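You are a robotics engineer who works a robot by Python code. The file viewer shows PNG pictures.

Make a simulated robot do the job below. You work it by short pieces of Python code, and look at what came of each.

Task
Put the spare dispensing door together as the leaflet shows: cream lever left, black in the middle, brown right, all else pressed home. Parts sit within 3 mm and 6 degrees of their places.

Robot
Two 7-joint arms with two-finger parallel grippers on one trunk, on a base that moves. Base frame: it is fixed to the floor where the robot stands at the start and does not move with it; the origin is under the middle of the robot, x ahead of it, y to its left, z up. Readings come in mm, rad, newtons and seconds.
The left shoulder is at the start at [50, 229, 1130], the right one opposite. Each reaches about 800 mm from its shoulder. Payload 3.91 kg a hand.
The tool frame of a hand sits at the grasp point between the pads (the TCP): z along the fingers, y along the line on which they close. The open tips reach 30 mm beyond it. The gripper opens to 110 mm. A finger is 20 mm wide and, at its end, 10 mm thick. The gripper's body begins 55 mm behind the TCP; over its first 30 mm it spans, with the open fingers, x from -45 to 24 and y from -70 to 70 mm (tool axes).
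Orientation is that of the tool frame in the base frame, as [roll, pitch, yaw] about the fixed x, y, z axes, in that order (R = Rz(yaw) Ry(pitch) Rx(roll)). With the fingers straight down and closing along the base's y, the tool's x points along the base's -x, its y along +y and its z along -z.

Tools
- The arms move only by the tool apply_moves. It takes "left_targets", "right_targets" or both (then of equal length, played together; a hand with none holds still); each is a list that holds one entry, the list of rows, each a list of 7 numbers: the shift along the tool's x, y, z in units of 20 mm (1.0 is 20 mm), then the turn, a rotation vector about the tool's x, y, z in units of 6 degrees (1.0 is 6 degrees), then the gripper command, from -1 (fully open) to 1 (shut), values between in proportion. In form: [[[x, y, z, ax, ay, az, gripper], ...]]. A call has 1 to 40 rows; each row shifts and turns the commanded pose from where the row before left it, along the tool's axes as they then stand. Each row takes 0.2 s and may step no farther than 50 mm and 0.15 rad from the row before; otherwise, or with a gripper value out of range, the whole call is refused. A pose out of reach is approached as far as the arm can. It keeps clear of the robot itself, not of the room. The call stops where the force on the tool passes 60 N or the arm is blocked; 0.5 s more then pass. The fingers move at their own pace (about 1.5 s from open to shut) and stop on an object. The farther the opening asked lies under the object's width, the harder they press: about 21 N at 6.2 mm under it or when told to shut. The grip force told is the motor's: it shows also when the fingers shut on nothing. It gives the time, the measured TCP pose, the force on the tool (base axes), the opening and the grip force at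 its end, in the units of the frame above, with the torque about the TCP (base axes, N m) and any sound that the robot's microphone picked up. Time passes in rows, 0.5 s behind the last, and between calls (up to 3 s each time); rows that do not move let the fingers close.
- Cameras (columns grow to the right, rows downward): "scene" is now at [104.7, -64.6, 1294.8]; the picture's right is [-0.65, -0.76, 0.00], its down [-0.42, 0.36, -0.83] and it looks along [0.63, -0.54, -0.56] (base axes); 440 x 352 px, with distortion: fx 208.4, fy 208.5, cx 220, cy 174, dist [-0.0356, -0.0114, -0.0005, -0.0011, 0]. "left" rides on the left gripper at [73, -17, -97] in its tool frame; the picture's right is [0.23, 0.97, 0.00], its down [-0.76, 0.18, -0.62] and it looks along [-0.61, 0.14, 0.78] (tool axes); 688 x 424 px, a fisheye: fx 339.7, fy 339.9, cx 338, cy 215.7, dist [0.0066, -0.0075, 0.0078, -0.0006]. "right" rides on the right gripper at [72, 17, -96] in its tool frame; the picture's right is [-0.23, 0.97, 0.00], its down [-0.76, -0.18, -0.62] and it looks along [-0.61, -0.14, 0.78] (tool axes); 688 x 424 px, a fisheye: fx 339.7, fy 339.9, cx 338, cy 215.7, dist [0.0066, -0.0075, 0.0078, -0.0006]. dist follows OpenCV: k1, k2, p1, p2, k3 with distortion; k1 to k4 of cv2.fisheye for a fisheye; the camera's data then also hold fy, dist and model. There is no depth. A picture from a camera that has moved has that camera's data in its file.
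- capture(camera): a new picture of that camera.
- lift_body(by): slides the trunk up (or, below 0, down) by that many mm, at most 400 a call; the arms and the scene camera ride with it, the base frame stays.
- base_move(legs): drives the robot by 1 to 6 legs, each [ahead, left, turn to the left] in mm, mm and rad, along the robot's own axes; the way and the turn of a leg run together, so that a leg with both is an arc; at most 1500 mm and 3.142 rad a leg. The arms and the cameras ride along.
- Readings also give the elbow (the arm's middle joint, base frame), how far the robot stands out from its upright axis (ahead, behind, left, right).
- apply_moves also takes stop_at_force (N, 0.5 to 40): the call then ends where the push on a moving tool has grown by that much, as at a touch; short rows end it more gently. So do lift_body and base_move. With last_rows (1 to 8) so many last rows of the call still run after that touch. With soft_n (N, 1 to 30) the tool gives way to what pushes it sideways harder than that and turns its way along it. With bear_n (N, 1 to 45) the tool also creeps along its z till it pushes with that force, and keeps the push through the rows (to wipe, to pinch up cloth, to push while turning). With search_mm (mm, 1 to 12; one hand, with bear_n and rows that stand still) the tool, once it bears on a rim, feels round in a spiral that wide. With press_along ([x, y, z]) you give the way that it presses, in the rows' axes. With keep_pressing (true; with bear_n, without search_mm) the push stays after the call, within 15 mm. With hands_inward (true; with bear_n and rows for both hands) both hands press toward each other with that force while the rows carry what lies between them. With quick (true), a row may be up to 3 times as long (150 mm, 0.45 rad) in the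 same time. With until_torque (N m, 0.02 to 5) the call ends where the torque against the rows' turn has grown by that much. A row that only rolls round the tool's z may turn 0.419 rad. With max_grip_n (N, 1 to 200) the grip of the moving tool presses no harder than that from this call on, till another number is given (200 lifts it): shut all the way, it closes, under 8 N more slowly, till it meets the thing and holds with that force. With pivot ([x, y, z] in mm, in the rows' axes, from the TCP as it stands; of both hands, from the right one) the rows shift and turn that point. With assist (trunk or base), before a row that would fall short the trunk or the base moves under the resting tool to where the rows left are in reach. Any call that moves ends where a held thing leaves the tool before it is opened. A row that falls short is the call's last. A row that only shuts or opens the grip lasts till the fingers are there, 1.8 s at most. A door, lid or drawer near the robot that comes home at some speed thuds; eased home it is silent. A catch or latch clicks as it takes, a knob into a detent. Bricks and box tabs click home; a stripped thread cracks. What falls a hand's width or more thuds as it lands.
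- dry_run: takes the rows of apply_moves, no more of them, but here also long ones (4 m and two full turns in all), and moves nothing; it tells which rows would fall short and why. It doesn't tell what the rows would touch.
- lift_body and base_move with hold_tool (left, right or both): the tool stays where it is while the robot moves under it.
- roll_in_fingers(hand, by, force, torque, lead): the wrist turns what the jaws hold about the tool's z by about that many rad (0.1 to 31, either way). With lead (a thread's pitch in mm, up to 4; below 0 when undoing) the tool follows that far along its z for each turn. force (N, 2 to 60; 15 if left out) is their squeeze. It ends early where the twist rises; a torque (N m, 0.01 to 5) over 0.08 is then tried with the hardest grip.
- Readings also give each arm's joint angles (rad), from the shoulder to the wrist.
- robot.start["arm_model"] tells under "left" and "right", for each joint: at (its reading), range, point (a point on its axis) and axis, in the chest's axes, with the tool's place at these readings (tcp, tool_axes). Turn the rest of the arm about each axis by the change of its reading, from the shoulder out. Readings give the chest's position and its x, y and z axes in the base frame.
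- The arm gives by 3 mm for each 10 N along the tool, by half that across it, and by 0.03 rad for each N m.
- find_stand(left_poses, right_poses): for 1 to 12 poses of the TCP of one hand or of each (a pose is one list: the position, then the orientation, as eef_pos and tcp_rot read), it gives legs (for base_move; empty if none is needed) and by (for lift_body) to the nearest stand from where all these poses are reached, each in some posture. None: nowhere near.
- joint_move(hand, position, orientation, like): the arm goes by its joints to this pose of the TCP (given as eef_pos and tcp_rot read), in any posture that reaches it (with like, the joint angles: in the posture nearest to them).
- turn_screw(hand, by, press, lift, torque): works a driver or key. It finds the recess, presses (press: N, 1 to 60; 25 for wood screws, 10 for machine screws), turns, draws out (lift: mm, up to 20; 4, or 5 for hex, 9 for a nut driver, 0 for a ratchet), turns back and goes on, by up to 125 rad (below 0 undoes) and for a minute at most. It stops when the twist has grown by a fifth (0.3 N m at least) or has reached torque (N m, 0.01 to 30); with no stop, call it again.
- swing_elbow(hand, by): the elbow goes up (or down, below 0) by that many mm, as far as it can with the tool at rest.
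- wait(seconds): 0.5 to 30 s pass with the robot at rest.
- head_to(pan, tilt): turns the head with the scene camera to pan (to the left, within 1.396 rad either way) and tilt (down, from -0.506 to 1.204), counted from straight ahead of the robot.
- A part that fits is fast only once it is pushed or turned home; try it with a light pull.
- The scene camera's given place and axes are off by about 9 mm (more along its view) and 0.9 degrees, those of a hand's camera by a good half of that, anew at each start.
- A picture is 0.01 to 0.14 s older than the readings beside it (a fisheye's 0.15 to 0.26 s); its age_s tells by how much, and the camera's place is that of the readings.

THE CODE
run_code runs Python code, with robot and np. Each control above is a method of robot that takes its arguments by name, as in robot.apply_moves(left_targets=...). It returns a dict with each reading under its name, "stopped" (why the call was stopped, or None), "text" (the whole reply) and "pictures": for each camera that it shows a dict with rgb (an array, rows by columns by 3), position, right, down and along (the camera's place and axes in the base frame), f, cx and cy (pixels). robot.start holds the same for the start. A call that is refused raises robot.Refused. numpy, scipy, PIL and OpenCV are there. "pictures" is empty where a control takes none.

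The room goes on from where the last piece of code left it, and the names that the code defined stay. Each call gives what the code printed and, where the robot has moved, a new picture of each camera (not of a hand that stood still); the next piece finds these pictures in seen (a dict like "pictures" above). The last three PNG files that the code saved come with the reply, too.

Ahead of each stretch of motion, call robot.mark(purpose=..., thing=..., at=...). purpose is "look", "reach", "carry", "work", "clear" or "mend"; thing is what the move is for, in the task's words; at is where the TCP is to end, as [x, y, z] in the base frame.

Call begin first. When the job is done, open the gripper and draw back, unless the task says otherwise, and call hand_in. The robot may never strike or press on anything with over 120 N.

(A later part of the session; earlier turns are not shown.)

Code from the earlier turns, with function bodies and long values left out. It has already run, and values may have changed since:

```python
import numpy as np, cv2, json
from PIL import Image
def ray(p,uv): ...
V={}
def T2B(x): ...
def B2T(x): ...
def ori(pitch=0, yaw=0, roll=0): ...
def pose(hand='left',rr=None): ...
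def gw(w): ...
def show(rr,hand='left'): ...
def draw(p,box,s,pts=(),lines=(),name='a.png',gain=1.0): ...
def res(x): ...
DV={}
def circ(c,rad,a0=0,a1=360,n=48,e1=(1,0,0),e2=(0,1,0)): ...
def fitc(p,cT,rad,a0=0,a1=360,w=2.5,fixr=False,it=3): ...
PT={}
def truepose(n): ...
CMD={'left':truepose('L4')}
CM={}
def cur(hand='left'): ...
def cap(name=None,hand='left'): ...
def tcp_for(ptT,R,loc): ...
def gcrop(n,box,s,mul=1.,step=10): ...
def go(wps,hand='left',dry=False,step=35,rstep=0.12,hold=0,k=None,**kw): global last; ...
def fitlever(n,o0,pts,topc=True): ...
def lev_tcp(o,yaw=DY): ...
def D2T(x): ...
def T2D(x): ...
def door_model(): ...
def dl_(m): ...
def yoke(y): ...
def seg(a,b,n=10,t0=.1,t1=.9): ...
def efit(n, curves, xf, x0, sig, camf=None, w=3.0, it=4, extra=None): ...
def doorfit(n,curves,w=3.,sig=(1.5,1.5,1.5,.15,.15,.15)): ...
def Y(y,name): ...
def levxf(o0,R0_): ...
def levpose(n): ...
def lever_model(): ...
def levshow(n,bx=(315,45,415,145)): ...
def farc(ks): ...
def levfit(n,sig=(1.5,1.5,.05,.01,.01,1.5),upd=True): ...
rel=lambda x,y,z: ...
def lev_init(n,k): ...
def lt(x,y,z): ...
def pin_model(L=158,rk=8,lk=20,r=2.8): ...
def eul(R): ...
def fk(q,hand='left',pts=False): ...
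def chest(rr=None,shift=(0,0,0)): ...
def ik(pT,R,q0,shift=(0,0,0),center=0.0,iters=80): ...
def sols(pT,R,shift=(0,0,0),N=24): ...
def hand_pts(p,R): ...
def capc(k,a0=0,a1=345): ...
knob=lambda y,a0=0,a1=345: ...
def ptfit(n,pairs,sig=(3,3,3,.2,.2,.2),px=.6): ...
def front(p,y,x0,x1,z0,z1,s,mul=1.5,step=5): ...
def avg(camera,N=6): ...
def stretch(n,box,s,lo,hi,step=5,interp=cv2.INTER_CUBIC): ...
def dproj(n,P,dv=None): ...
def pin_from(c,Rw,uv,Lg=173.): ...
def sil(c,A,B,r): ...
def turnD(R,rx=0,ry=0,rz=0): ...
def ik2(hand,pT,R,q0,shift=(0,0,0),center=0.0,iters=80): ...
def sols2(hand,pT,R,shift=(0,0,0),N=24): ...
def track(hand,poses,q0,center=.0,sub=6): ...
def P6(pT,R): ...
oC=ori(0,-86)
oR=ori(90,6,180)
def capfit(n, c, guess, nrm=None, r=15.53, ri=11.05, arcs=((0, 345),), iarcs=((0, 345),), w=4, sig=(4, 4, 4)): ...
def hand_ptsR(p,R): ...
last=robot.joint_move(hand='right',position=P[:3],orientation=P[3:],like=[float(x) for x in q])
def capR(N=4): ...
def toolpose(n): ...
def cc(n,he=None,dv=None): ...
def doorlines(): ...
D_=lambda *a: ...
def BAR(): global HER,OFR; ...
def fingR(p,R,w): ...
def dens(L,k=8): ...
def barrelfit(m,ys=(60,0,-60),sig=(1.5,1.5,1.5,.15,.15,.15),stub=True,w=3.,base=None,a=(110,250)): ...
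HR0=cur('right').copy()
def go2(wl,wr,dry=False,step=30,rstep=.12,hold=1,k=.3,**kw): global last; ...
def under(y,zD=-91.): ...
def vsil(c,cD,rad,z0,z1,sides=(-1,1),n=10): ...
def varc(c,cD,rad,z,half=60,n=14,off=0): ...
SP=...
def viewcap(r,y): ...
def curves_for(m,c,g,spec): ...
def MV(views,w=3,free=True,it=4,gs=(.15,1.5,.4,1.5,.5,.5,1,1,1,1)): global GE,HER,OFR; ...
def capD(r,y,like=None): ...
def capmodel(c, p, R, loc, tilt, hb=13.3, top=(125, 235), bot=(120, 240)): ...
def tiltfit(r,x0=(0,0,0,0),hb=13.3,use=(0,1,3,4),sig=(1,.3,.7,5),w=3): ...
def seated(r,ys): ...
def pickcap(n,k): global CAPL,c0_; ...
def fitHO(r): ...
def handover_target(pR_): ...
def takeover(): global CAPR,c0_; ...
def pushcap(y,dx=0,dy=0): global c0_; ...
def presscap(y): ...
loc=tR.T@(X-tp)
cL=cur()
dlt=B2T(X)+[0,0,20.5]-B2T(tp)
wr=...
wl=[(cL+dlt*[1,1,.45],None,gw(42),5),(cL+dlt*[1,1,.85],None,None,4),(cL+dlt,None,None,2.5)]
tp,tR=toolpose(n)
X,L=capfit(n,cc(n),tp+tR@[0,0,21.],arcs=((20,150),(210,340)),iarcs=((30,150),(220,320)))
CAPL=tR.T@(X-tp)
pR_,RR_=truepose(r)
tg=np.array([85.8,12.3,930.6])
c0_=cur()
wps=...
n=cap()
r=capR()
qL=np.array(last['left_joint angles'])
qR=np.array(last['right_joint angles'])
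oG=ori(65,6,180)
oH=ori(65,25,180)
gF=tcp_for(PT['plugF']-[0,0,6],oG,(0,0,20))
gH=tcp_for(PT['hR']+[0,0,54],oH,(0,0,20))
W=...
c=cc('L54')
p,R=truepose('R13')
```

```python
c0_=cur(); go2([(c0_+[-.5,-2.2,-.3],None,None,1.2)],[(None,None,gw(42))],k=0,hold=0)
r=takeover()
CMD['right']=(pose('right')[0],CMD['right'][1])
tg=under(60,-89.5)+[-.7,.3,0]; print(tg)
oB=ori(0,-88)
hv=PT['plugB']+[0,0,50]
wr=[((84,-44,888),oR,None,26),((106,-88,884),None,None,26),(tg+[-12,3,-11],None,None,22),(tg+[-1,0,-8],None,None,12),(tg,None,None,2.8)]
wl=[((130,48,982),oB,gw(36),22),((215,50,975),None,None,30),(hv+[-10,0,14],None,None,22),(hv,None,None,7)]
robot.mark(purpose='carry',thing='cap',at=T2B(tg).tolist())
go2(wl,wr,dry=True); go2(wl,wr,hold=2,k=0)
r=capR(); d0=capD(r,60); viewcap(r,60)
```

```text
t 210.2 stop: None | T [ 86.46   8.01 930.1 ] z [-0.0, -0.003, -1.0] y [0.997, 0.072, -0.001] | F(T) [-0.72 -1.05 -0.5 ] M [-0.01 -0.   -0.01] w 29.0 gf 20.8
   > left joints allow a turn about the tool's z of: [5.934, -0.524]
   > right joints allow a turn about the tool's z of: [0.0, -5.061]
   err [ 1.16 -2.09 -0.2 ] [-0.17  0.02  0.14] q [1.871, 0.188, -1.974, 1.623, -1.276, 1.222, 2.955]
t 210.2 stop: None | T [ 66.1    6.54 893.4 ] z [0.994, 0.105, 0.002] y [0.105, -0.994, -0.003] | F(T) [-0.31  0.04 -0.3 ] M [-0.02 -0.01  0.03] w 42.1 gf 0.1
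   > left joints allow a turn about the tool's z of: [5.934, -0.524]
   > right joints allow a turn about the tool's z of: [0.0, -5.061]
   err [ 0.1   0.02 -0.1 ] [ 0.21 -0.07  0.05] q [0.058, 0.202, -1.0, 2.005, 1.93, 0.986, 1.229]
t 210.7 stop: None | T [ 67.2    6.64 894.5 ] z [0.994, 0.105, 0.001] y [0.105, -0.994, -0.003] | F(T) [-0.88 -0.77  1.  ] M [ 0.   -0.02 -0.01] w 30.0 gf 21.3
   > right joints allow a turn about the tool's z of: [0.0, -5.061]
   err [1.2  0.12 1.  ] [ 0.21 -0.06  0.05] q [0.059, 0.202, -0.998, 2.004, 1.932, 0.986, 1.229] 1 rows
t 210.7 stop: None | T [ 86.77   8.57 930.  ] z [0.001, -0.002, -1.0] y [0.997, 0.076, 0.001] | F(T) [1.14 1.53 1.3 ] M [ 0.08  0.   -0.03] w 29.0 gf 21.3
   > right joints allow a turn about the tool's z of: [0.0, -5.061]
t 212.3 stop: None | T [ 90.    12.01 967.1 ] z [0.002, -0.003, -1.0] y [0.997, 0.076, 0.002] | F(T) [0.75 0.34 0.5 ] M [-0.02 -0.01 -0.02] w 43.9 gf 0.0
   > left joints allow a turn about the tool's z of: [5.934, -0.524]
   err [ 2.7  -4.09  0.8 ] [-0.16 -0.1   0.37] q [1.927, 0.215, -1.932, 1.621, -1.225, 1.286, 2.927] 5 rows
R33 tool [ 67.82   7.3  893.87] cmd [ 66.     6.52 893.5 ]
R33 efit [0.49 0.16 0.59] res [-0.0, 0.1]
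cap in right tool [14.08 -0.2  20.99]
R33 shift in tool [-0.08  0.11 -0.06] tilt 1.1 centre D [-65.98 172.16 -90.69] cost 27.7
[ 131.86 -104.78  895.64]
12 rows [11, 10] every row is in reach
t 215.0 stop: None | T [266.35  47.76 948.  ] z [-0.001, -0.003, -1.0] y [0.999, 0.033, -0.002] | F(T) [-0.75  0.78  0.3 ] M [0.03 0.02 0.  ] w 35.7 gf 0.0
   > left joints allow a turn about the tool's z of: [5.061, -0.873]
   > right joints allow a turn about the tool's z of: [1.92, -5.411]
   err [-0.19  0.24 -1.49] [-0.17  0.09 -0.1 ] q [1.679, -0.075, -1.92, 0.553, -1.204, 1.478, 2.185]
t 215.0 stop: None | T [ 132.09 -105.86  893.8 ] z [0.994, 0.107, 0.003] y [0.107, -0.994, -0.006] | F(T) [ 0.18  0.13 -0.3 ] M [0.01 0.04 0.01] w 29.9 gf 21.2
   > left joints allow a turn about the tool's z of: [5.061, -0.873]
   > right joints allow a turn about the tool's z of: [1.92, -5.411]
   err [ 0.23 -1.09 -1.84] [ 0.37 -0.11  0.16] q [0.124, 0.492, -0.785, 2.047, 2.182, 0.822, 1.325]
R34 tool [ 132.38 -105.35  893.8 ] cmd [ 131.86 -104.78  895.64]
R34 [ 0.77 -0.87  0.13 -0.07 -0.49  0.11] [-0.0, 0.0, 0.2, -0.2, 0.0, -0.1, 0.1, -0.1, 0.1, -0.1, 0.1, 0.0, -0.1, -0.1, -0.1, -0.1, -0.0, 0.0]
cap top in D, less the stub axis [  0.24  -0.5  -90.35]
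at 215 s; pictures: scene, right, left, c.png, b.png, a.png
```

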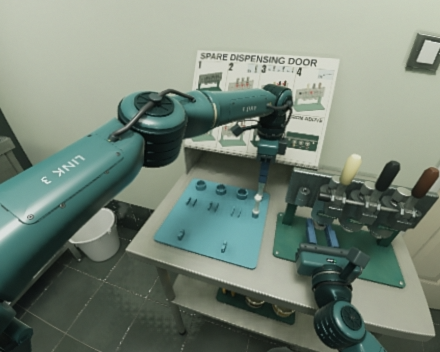

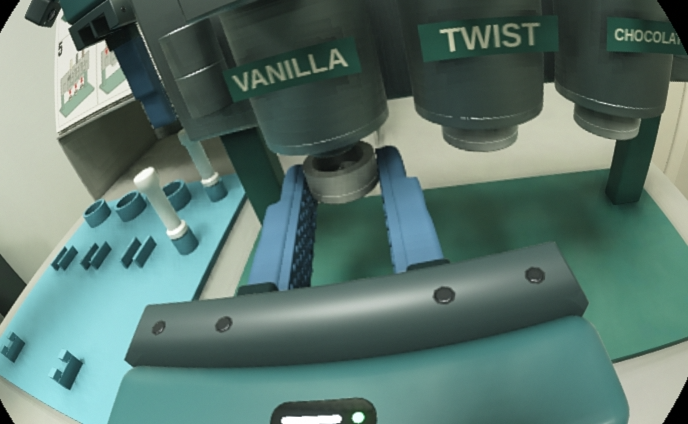

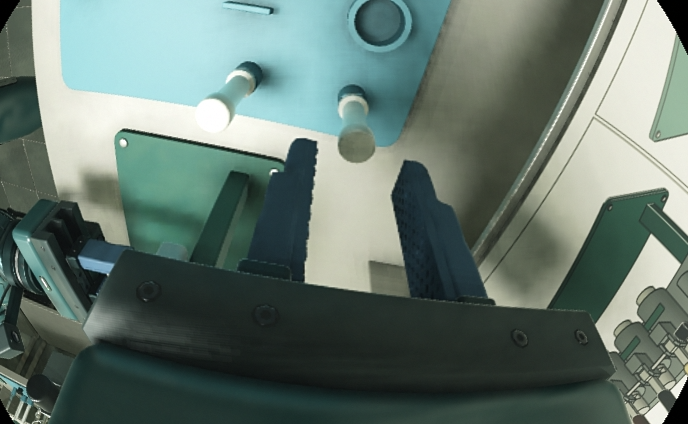

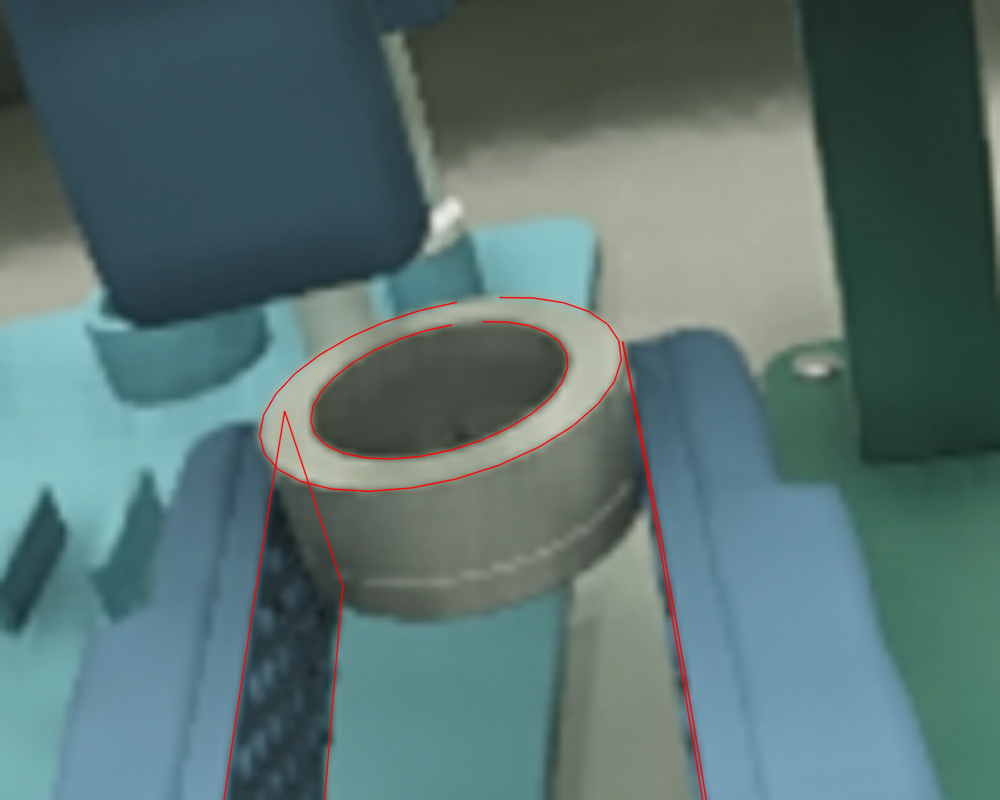

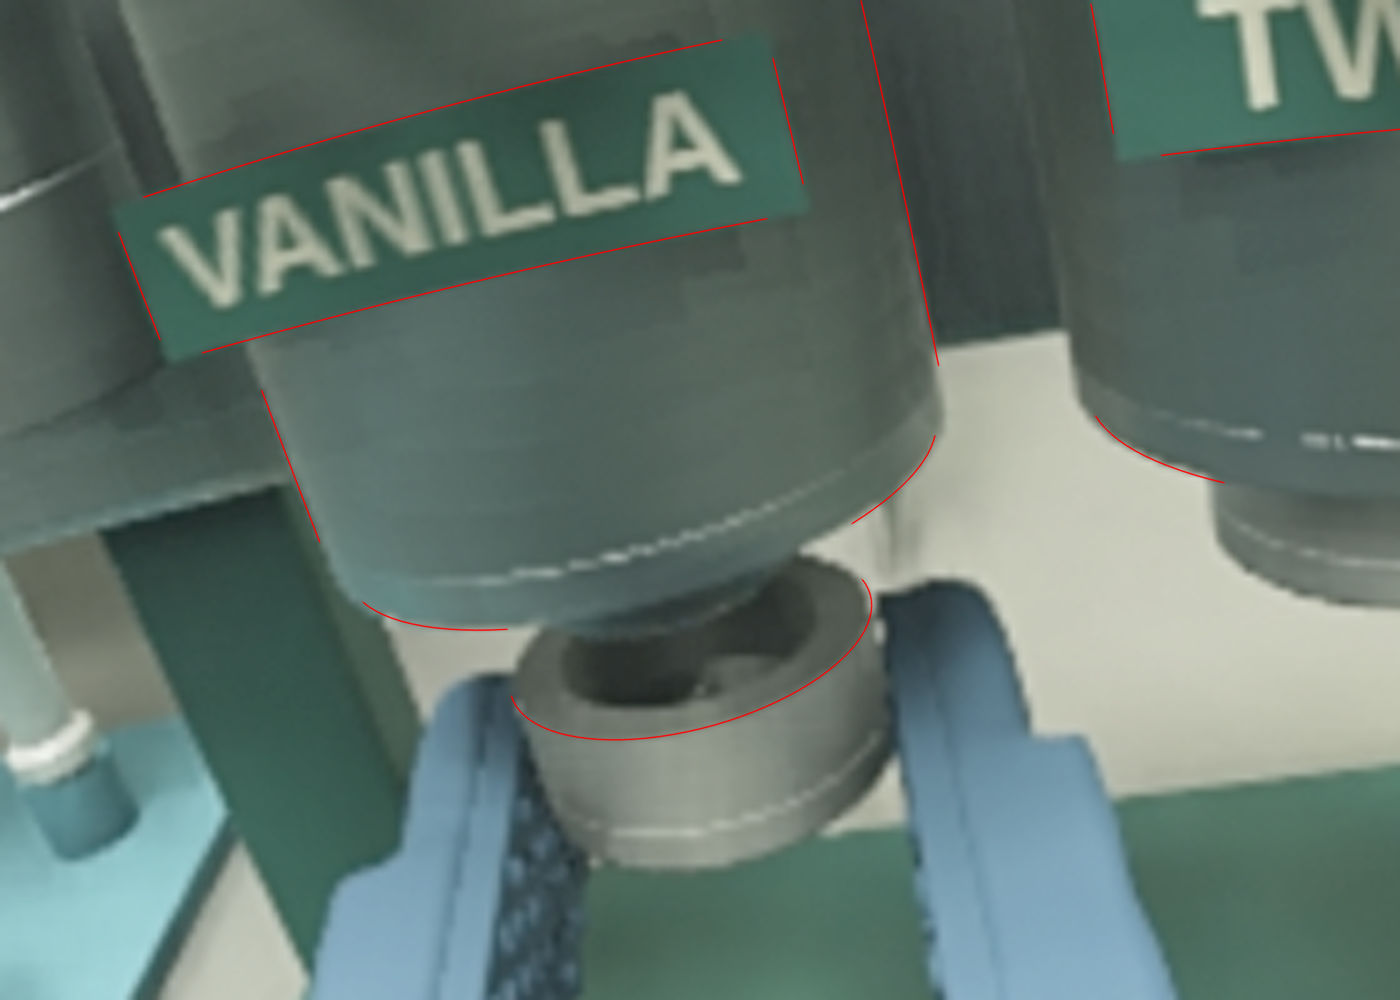

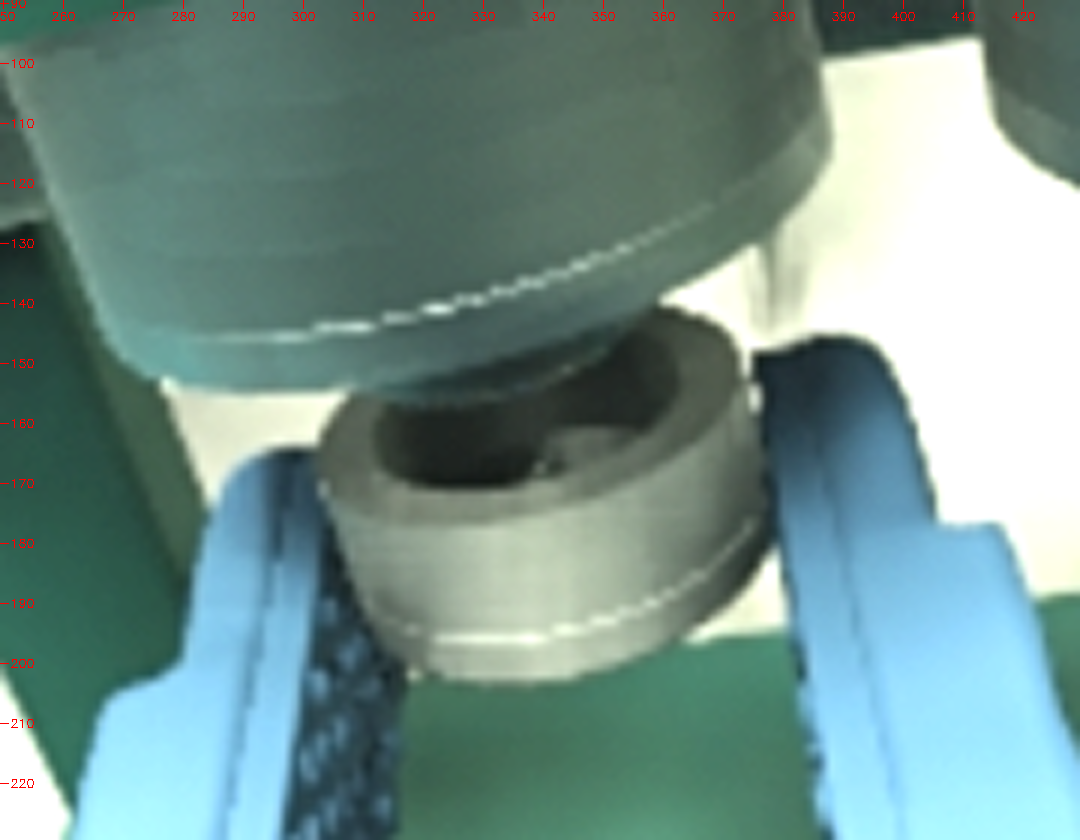

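```python
c0_=cur('right'); lk=r
robot.mark(purpose='work',thing='cap',at=T2B(rel(0,.5,15)).tolist())
go([(rel(-.2,.45,4.2),None,None,1.45),(rel(-.2,.45,10.2),None,None,.76)],hand='right',k=0,stop_at_force=4)
r=capR(3); d=capD(r,60,lk)
if d[2]>-83.3 and np.hypot(d[0],d[1])<.7: presscap(60)
else: viewcap(r,60)
```

```text
t 216.8 stop: stopped in row 6 (right hand): the force on the tool changed by as much as was asked; the commanded pose now lies on the row's line, as far along as the tool got | T [ 130.48 -104.83  899.8 ] z [0.994, 0.105, 0.001] y [0.105, -0.994, -0.005] | F(T) [ 0.74 -0.17 -0.3 ] M [-0.01  0.02 -0.01] w 29.9 gf 21.0
   > right joints allow a turn about the tool's z of: [1.92, -5.411]
   > stopped in row 6 (right hand): the force on the tool changed by as much as was asked; the commanded pose now lies on the row's line, as far along as the tool got
   err [-1.18 -0.51 -6.04] [ 0.27 -0.03  0.05] q [0.14, 0.503, -0.798, 2.066, 2.206, 0.845, 1.311] 11 rows
R35 tool [ 130.95 -104.71  899.77] cmd [ 130.48 -104.83  899.8 ]
R35 [ 1.61 -1.24  0.98 -0.08 -0.6   0.02] [0.2, 0.1, 0.2, -0.3, 0.0, -0.1, 0.1, 0.0, 0.0, -0.1, 0.2, -0.0, 0.0, 0.0, -0.2, 0.0, -0.0, 0.1]
cap top in D, less the stub axis [ -0.31  -0.1  -83.52]
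at 217 s; pictures: scene, right, b.png, a.png
```

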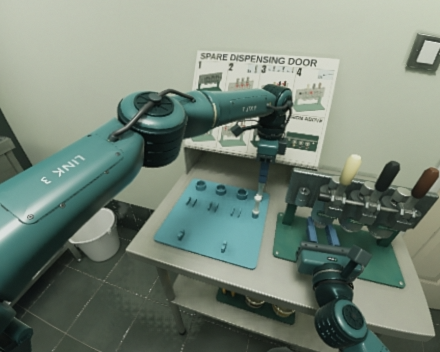

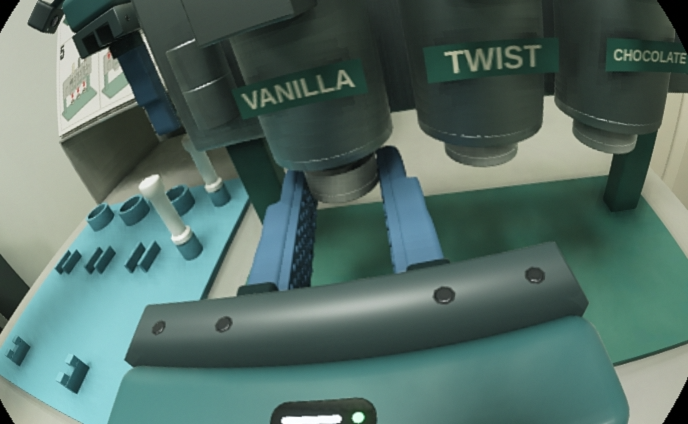

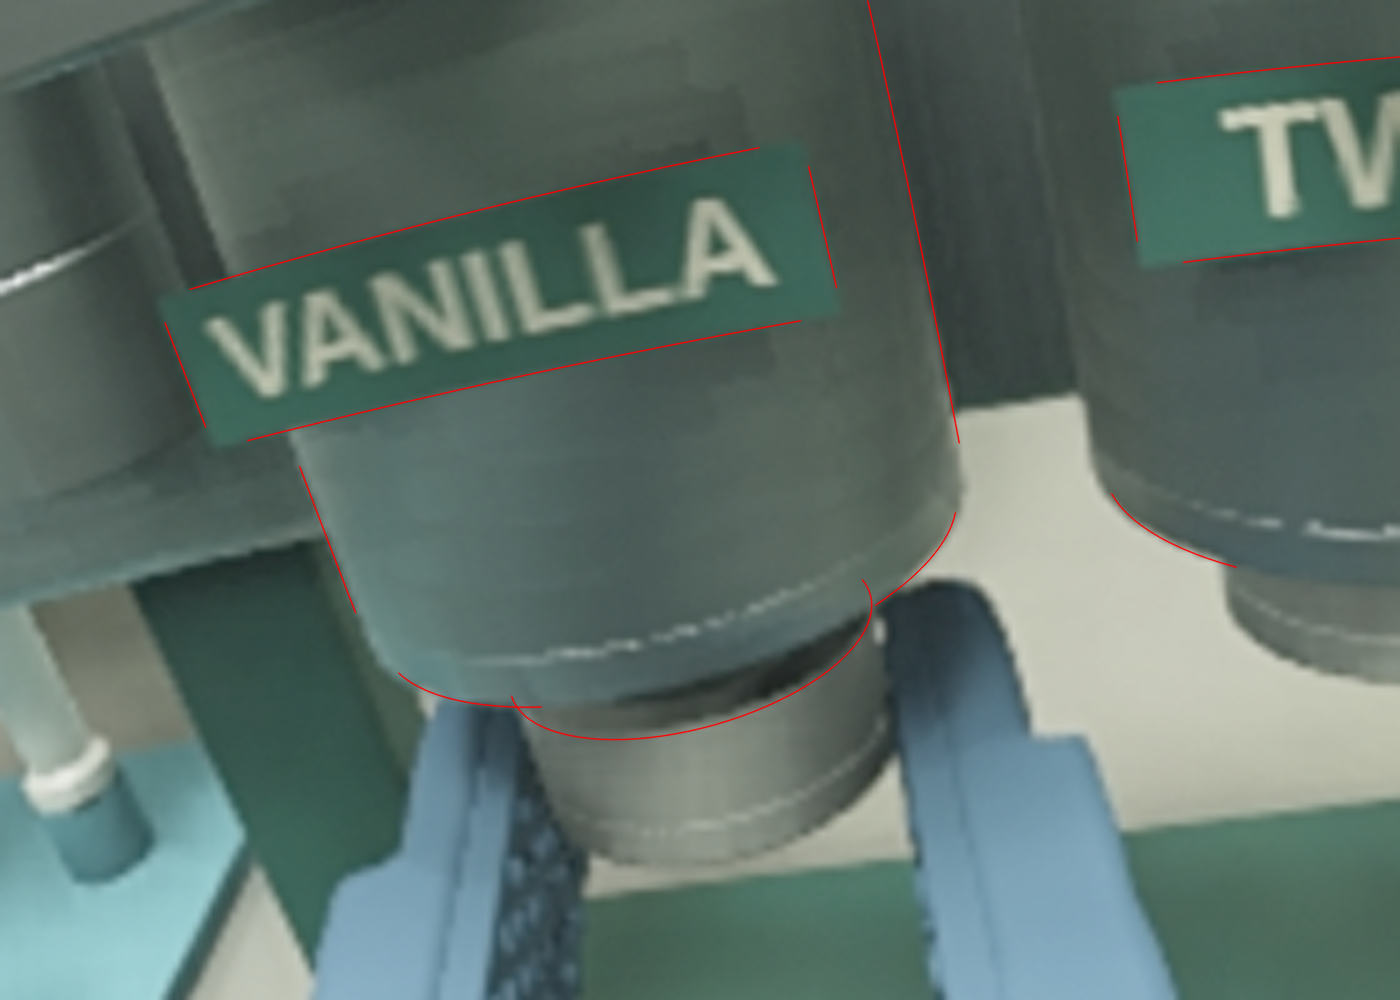

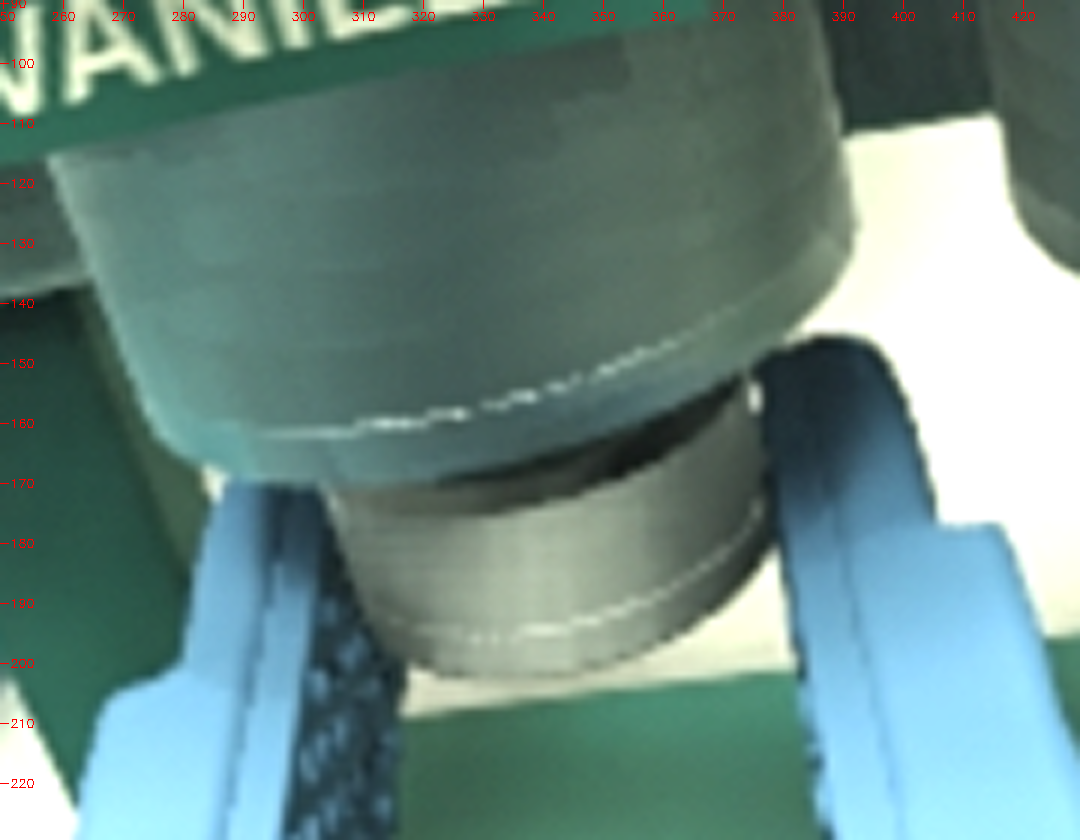

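```python
c0_=cur('right'); up=(CMD['right'][1].T@np.array([0,0,1.])).tolist(); lk=r
go([(rel(.5,.1,0),None,None,.26)],hand='right',k=0,hold=2,bear_n=6,press_along=up)
r=capR(3); d=capD(r,60,lk); x,im=tiltfit(r,hb=12.9,w=2.5,use=(0,1),sig=(.5,.2,.3,3))
if d[2]>-83.0 and np.hypot(d[0],d[1])<.7 and abs(x[3])<5.5: presscap(60)
else: viewcap(r,60)
```

```text
t 217.9 stop: None | T [ 130.86 -105.27  904.4 ] z [0.994, 0.108, -0.004] y [0.108, -0.994, -0.006] | F(T) [-1.29 -0.74 -6.1 ] M [-0.01  0.12  0.03] w 29.9 gf 21.3
   > right joints allow a turn about the tool's z of: [1.92, -5.411]
   err [-0.12 -0.53  4.6 ] [0.3  0.25 0.22] q [0.145, 0.506, -0.798, 2.079, 2.227, 0.853, 1.292] 4 rows
R36 tool [ 131.51 -105.36  904.66] cmd [ 130.86 -105.27  904.4 ]
R36 [-1.87  0.16  0.75  0.74  3.24 -0.3 ] [-0.4, -0.2, 0.2, 0.7, 0.4, 0.1, -0.6, -0.2, -0.2, 0.3, 0.1, -0.3, 0.1, 0.2, -0.2, -0.0, 0.4, -0.1]
cap top in D, less the stub axis [ -2.42  -0.12 -80.39]
R36 shift in tool [-0.06 -0.   -0.03] tilt 2.5 centre D [ -2.46  59.81 -80.45] cost 14.4
at 218 s; pictures: scene, right, b.png, a.png
```

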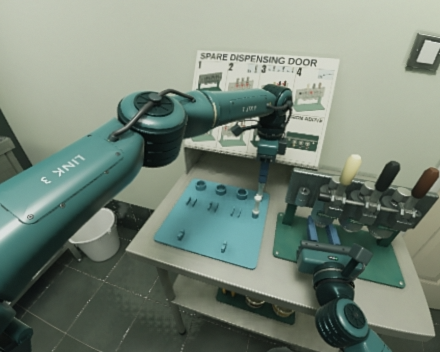

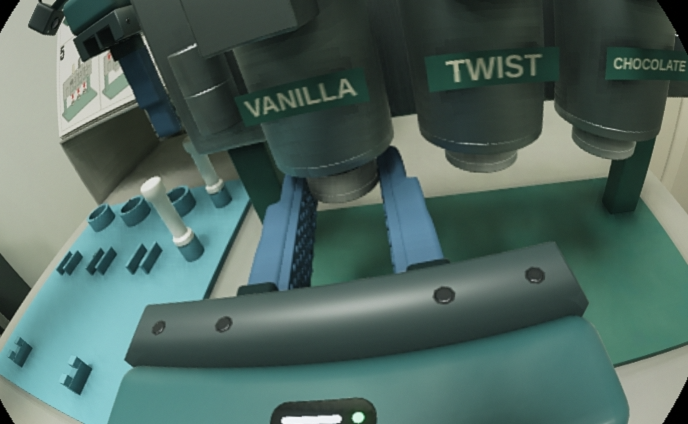

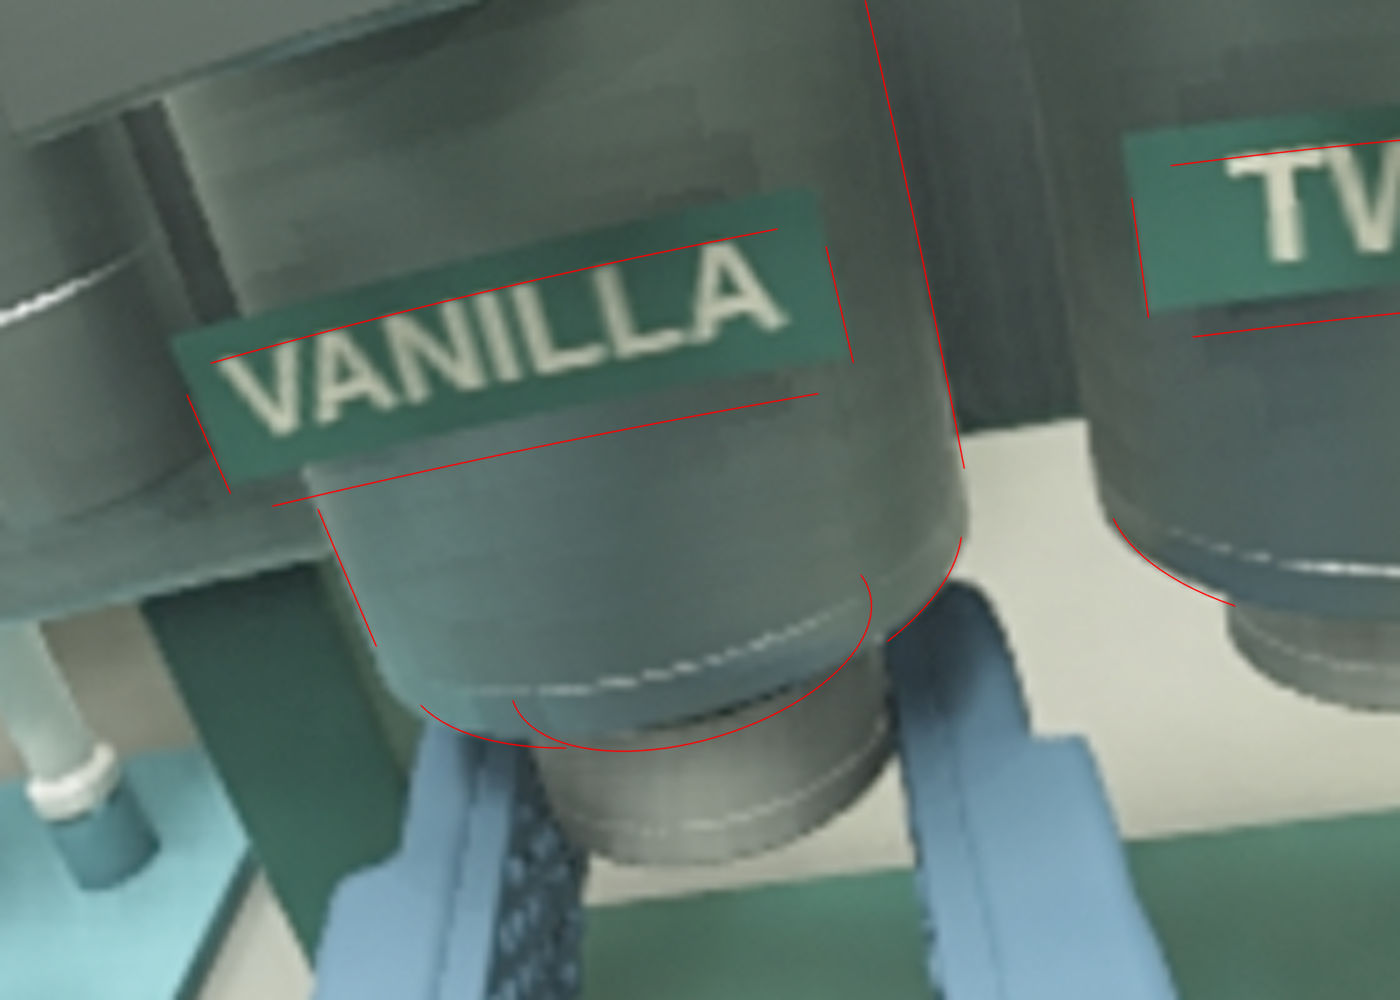

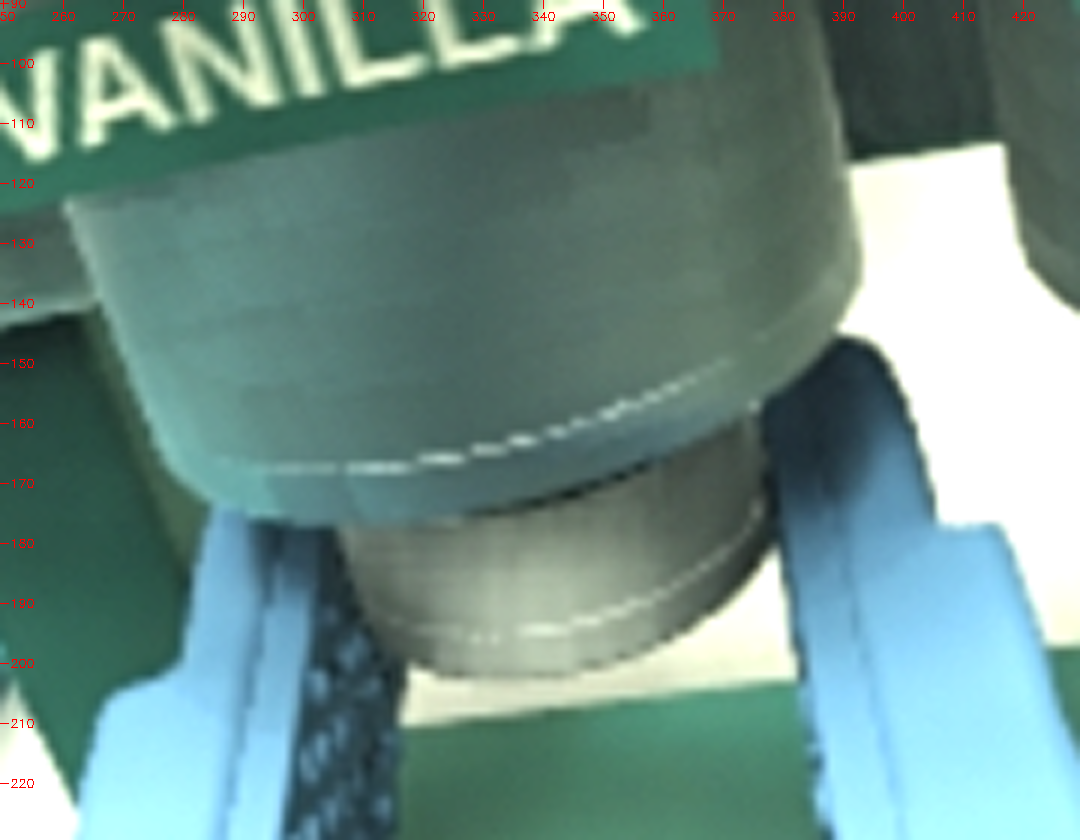

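```python
DV['R36']=DV['R35']+np.r_[0,0,-1.,0,0,0]; capD('R36',60,'R36')
presscap(60)
```

```text
R36 [ 1.16 -0.5  -1.17 -0.1  -0.68 -0.06] [0.3, 0.1, 0.3, -0.2, -0.1, -0.1, -0.0, -0.2, -0.1, -0.3, 0.1, -0.1, -0.0, 0.1, -0.2, 0.1, 0.1, -0.1]
cap top in D, less the stub axis [ -0.29  -0.09 -80.84]
t 219.7 stop: None | T [ 131.68 -105.84  910.3 ] z [0.994, 0.109, -0.008] y [0.109, -0.994, -0.004] | F(T) [ -2.26   0.71 -17.3 ] M [-0.08  0.27  0.05] w 29.9 gf 20.4
   > right joints allow a turn about the tool's z of: [1.92, -5.411]
   > heard: snap
   err [ 0.81 -0.56  5.9 ] [0.2  0.46 0.28] q [0.155, 0.51, -0.796, 2.098, 2.26, 0.869, 1.262] 8 rows
R37 tool [ 132.68 -105.56  909.75] cmd [ 131.68 -105.84  910.3 ]
R37 [ 0.17 -0.15  0.23 -0.04 -0.74  0.04] [0.2, 0.3, 0.2, -0.2, 0.1, -0.3, 0.2, 0.2, 0.1, -0.2, 0.2, -0.1, -0.0, -0.1, -0.0, 0.1, -0.1, 0.0]
cap top in D, less the stub axis [ -0.09  -0.08 -74.45]
R37 shift in tool [-0.27  0.04 -0.05] tilt -1.5 centre D [ -0.15  59.8  -74.72] cost 3.3
at 220 s; pictures: scene, right, b.png, a.png
```

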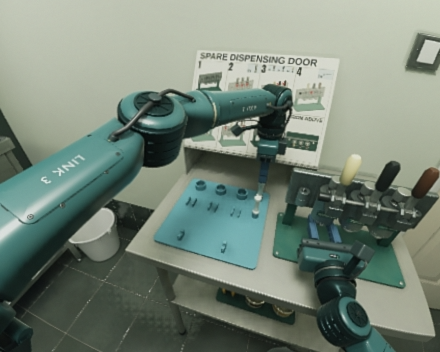

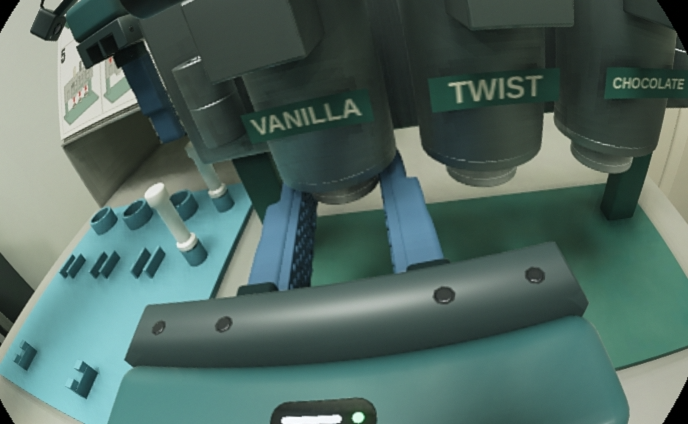

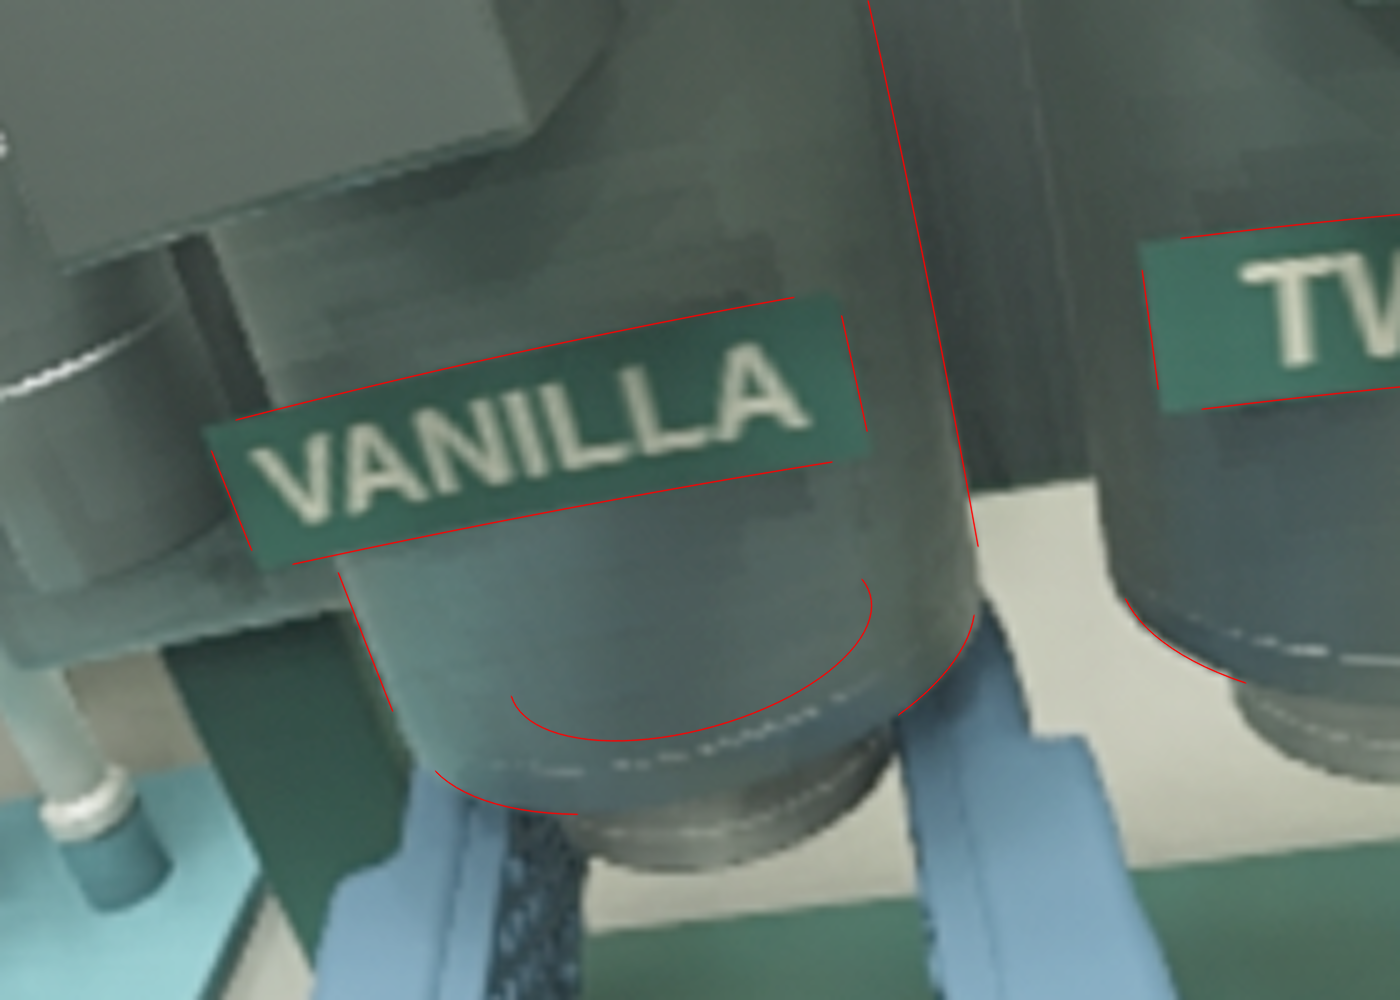

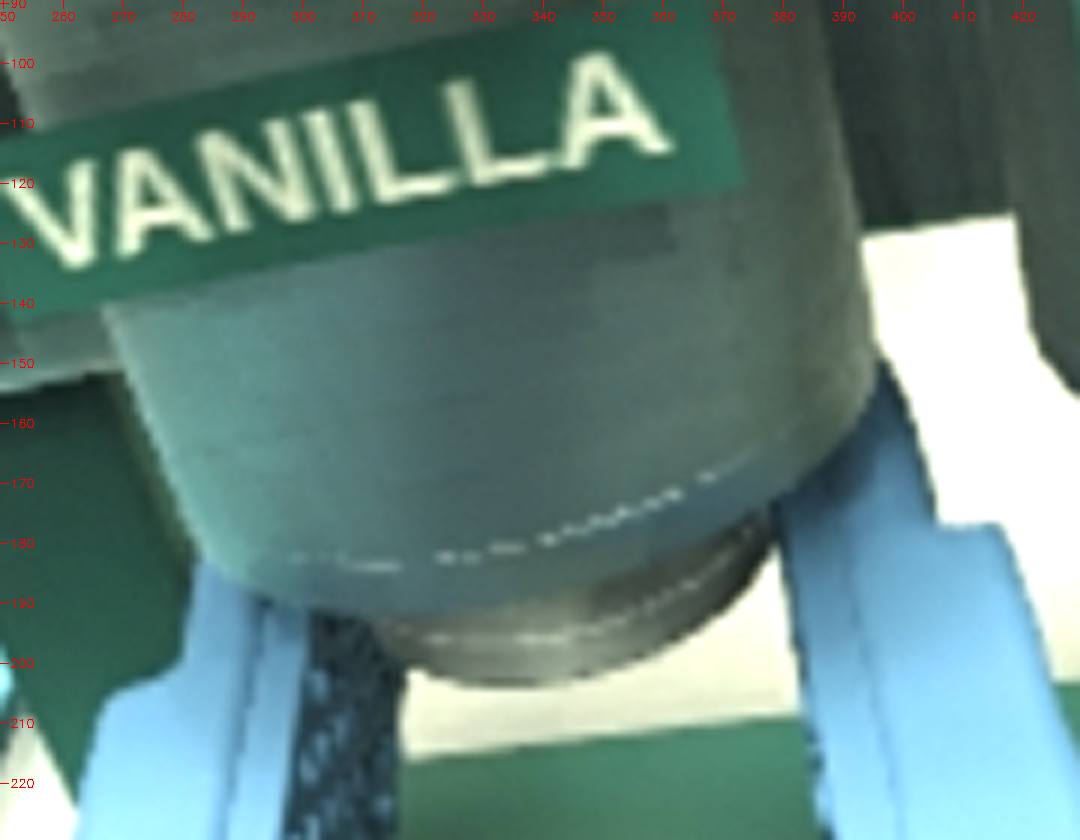

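```python
n=cap(); CM.pop(n,None); V[n]=avg('left',4)
ptfit(n,[(PT['scrFL'],(124.3,143)),(PT['scrBL'],(275.8,171.5)),(PT['plugF'],(212.5,115.5))],sig=(2,2,2,.15,.15,.15))
c=cc(n); tp,tR=truepose(n); print('true',B2T(tp))
cB,rB,e=fitc(c,PT['plugB'],9,w=4); print(cB,rB,e,tR.T@(T2B(cB)-tp))
L=[T2B(circ(cB,rB)),T2B(circ(cB-[0,0,55],8.5,0,180)),T2B(circ(PT['plugF'],9)),T2B(circ(PT['plugF']-[0,0,55],8.5,0,180))]
draw(c,(180,50,400,180),6,lines=L,name='a.png',gain=1.)
draw(c,(0,0,688,424),2,lines=[T2B(seg((335.5,200,949),(335.5,-50,949),30,0,1)),T2B(seg((349,200,974),(349,-50,974),30,0,1))],name='b.png')
# plug profile from the right camera
def prof(m,k):
    c=cc(m); out=[]
    for z,rad in ((0,9),(-10,9),(-13,6.5),(-55,8.5),(-59,8.5),(-73.5,8.5)): out.append(T2B(circ(PT[k]+[0,0,z],rad,90,270)))
    return out
draw(cc('R31'),(275,60,365,195),7,lines=prof('R31','plugF')+prof('R31','plugB'),name='c.png')
```

```text
L63 tool [267.09  47.18 948.99] cmd [266.55  47.52 949.49]
L63 dv [-1.53  0.12  0.71 -0.03  0.03 -0.21] res [-0.2 -0.8 -0.6  0.9  0.3 -0. ]
true [266.11  46.68 949.2 ]
[265.64  47.   899.49] 8.950191423102401 0.08979622109409954 [ 0.5  -0.36 49.71]
at 220 s; pictures: a.png, b.png, c.png
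```

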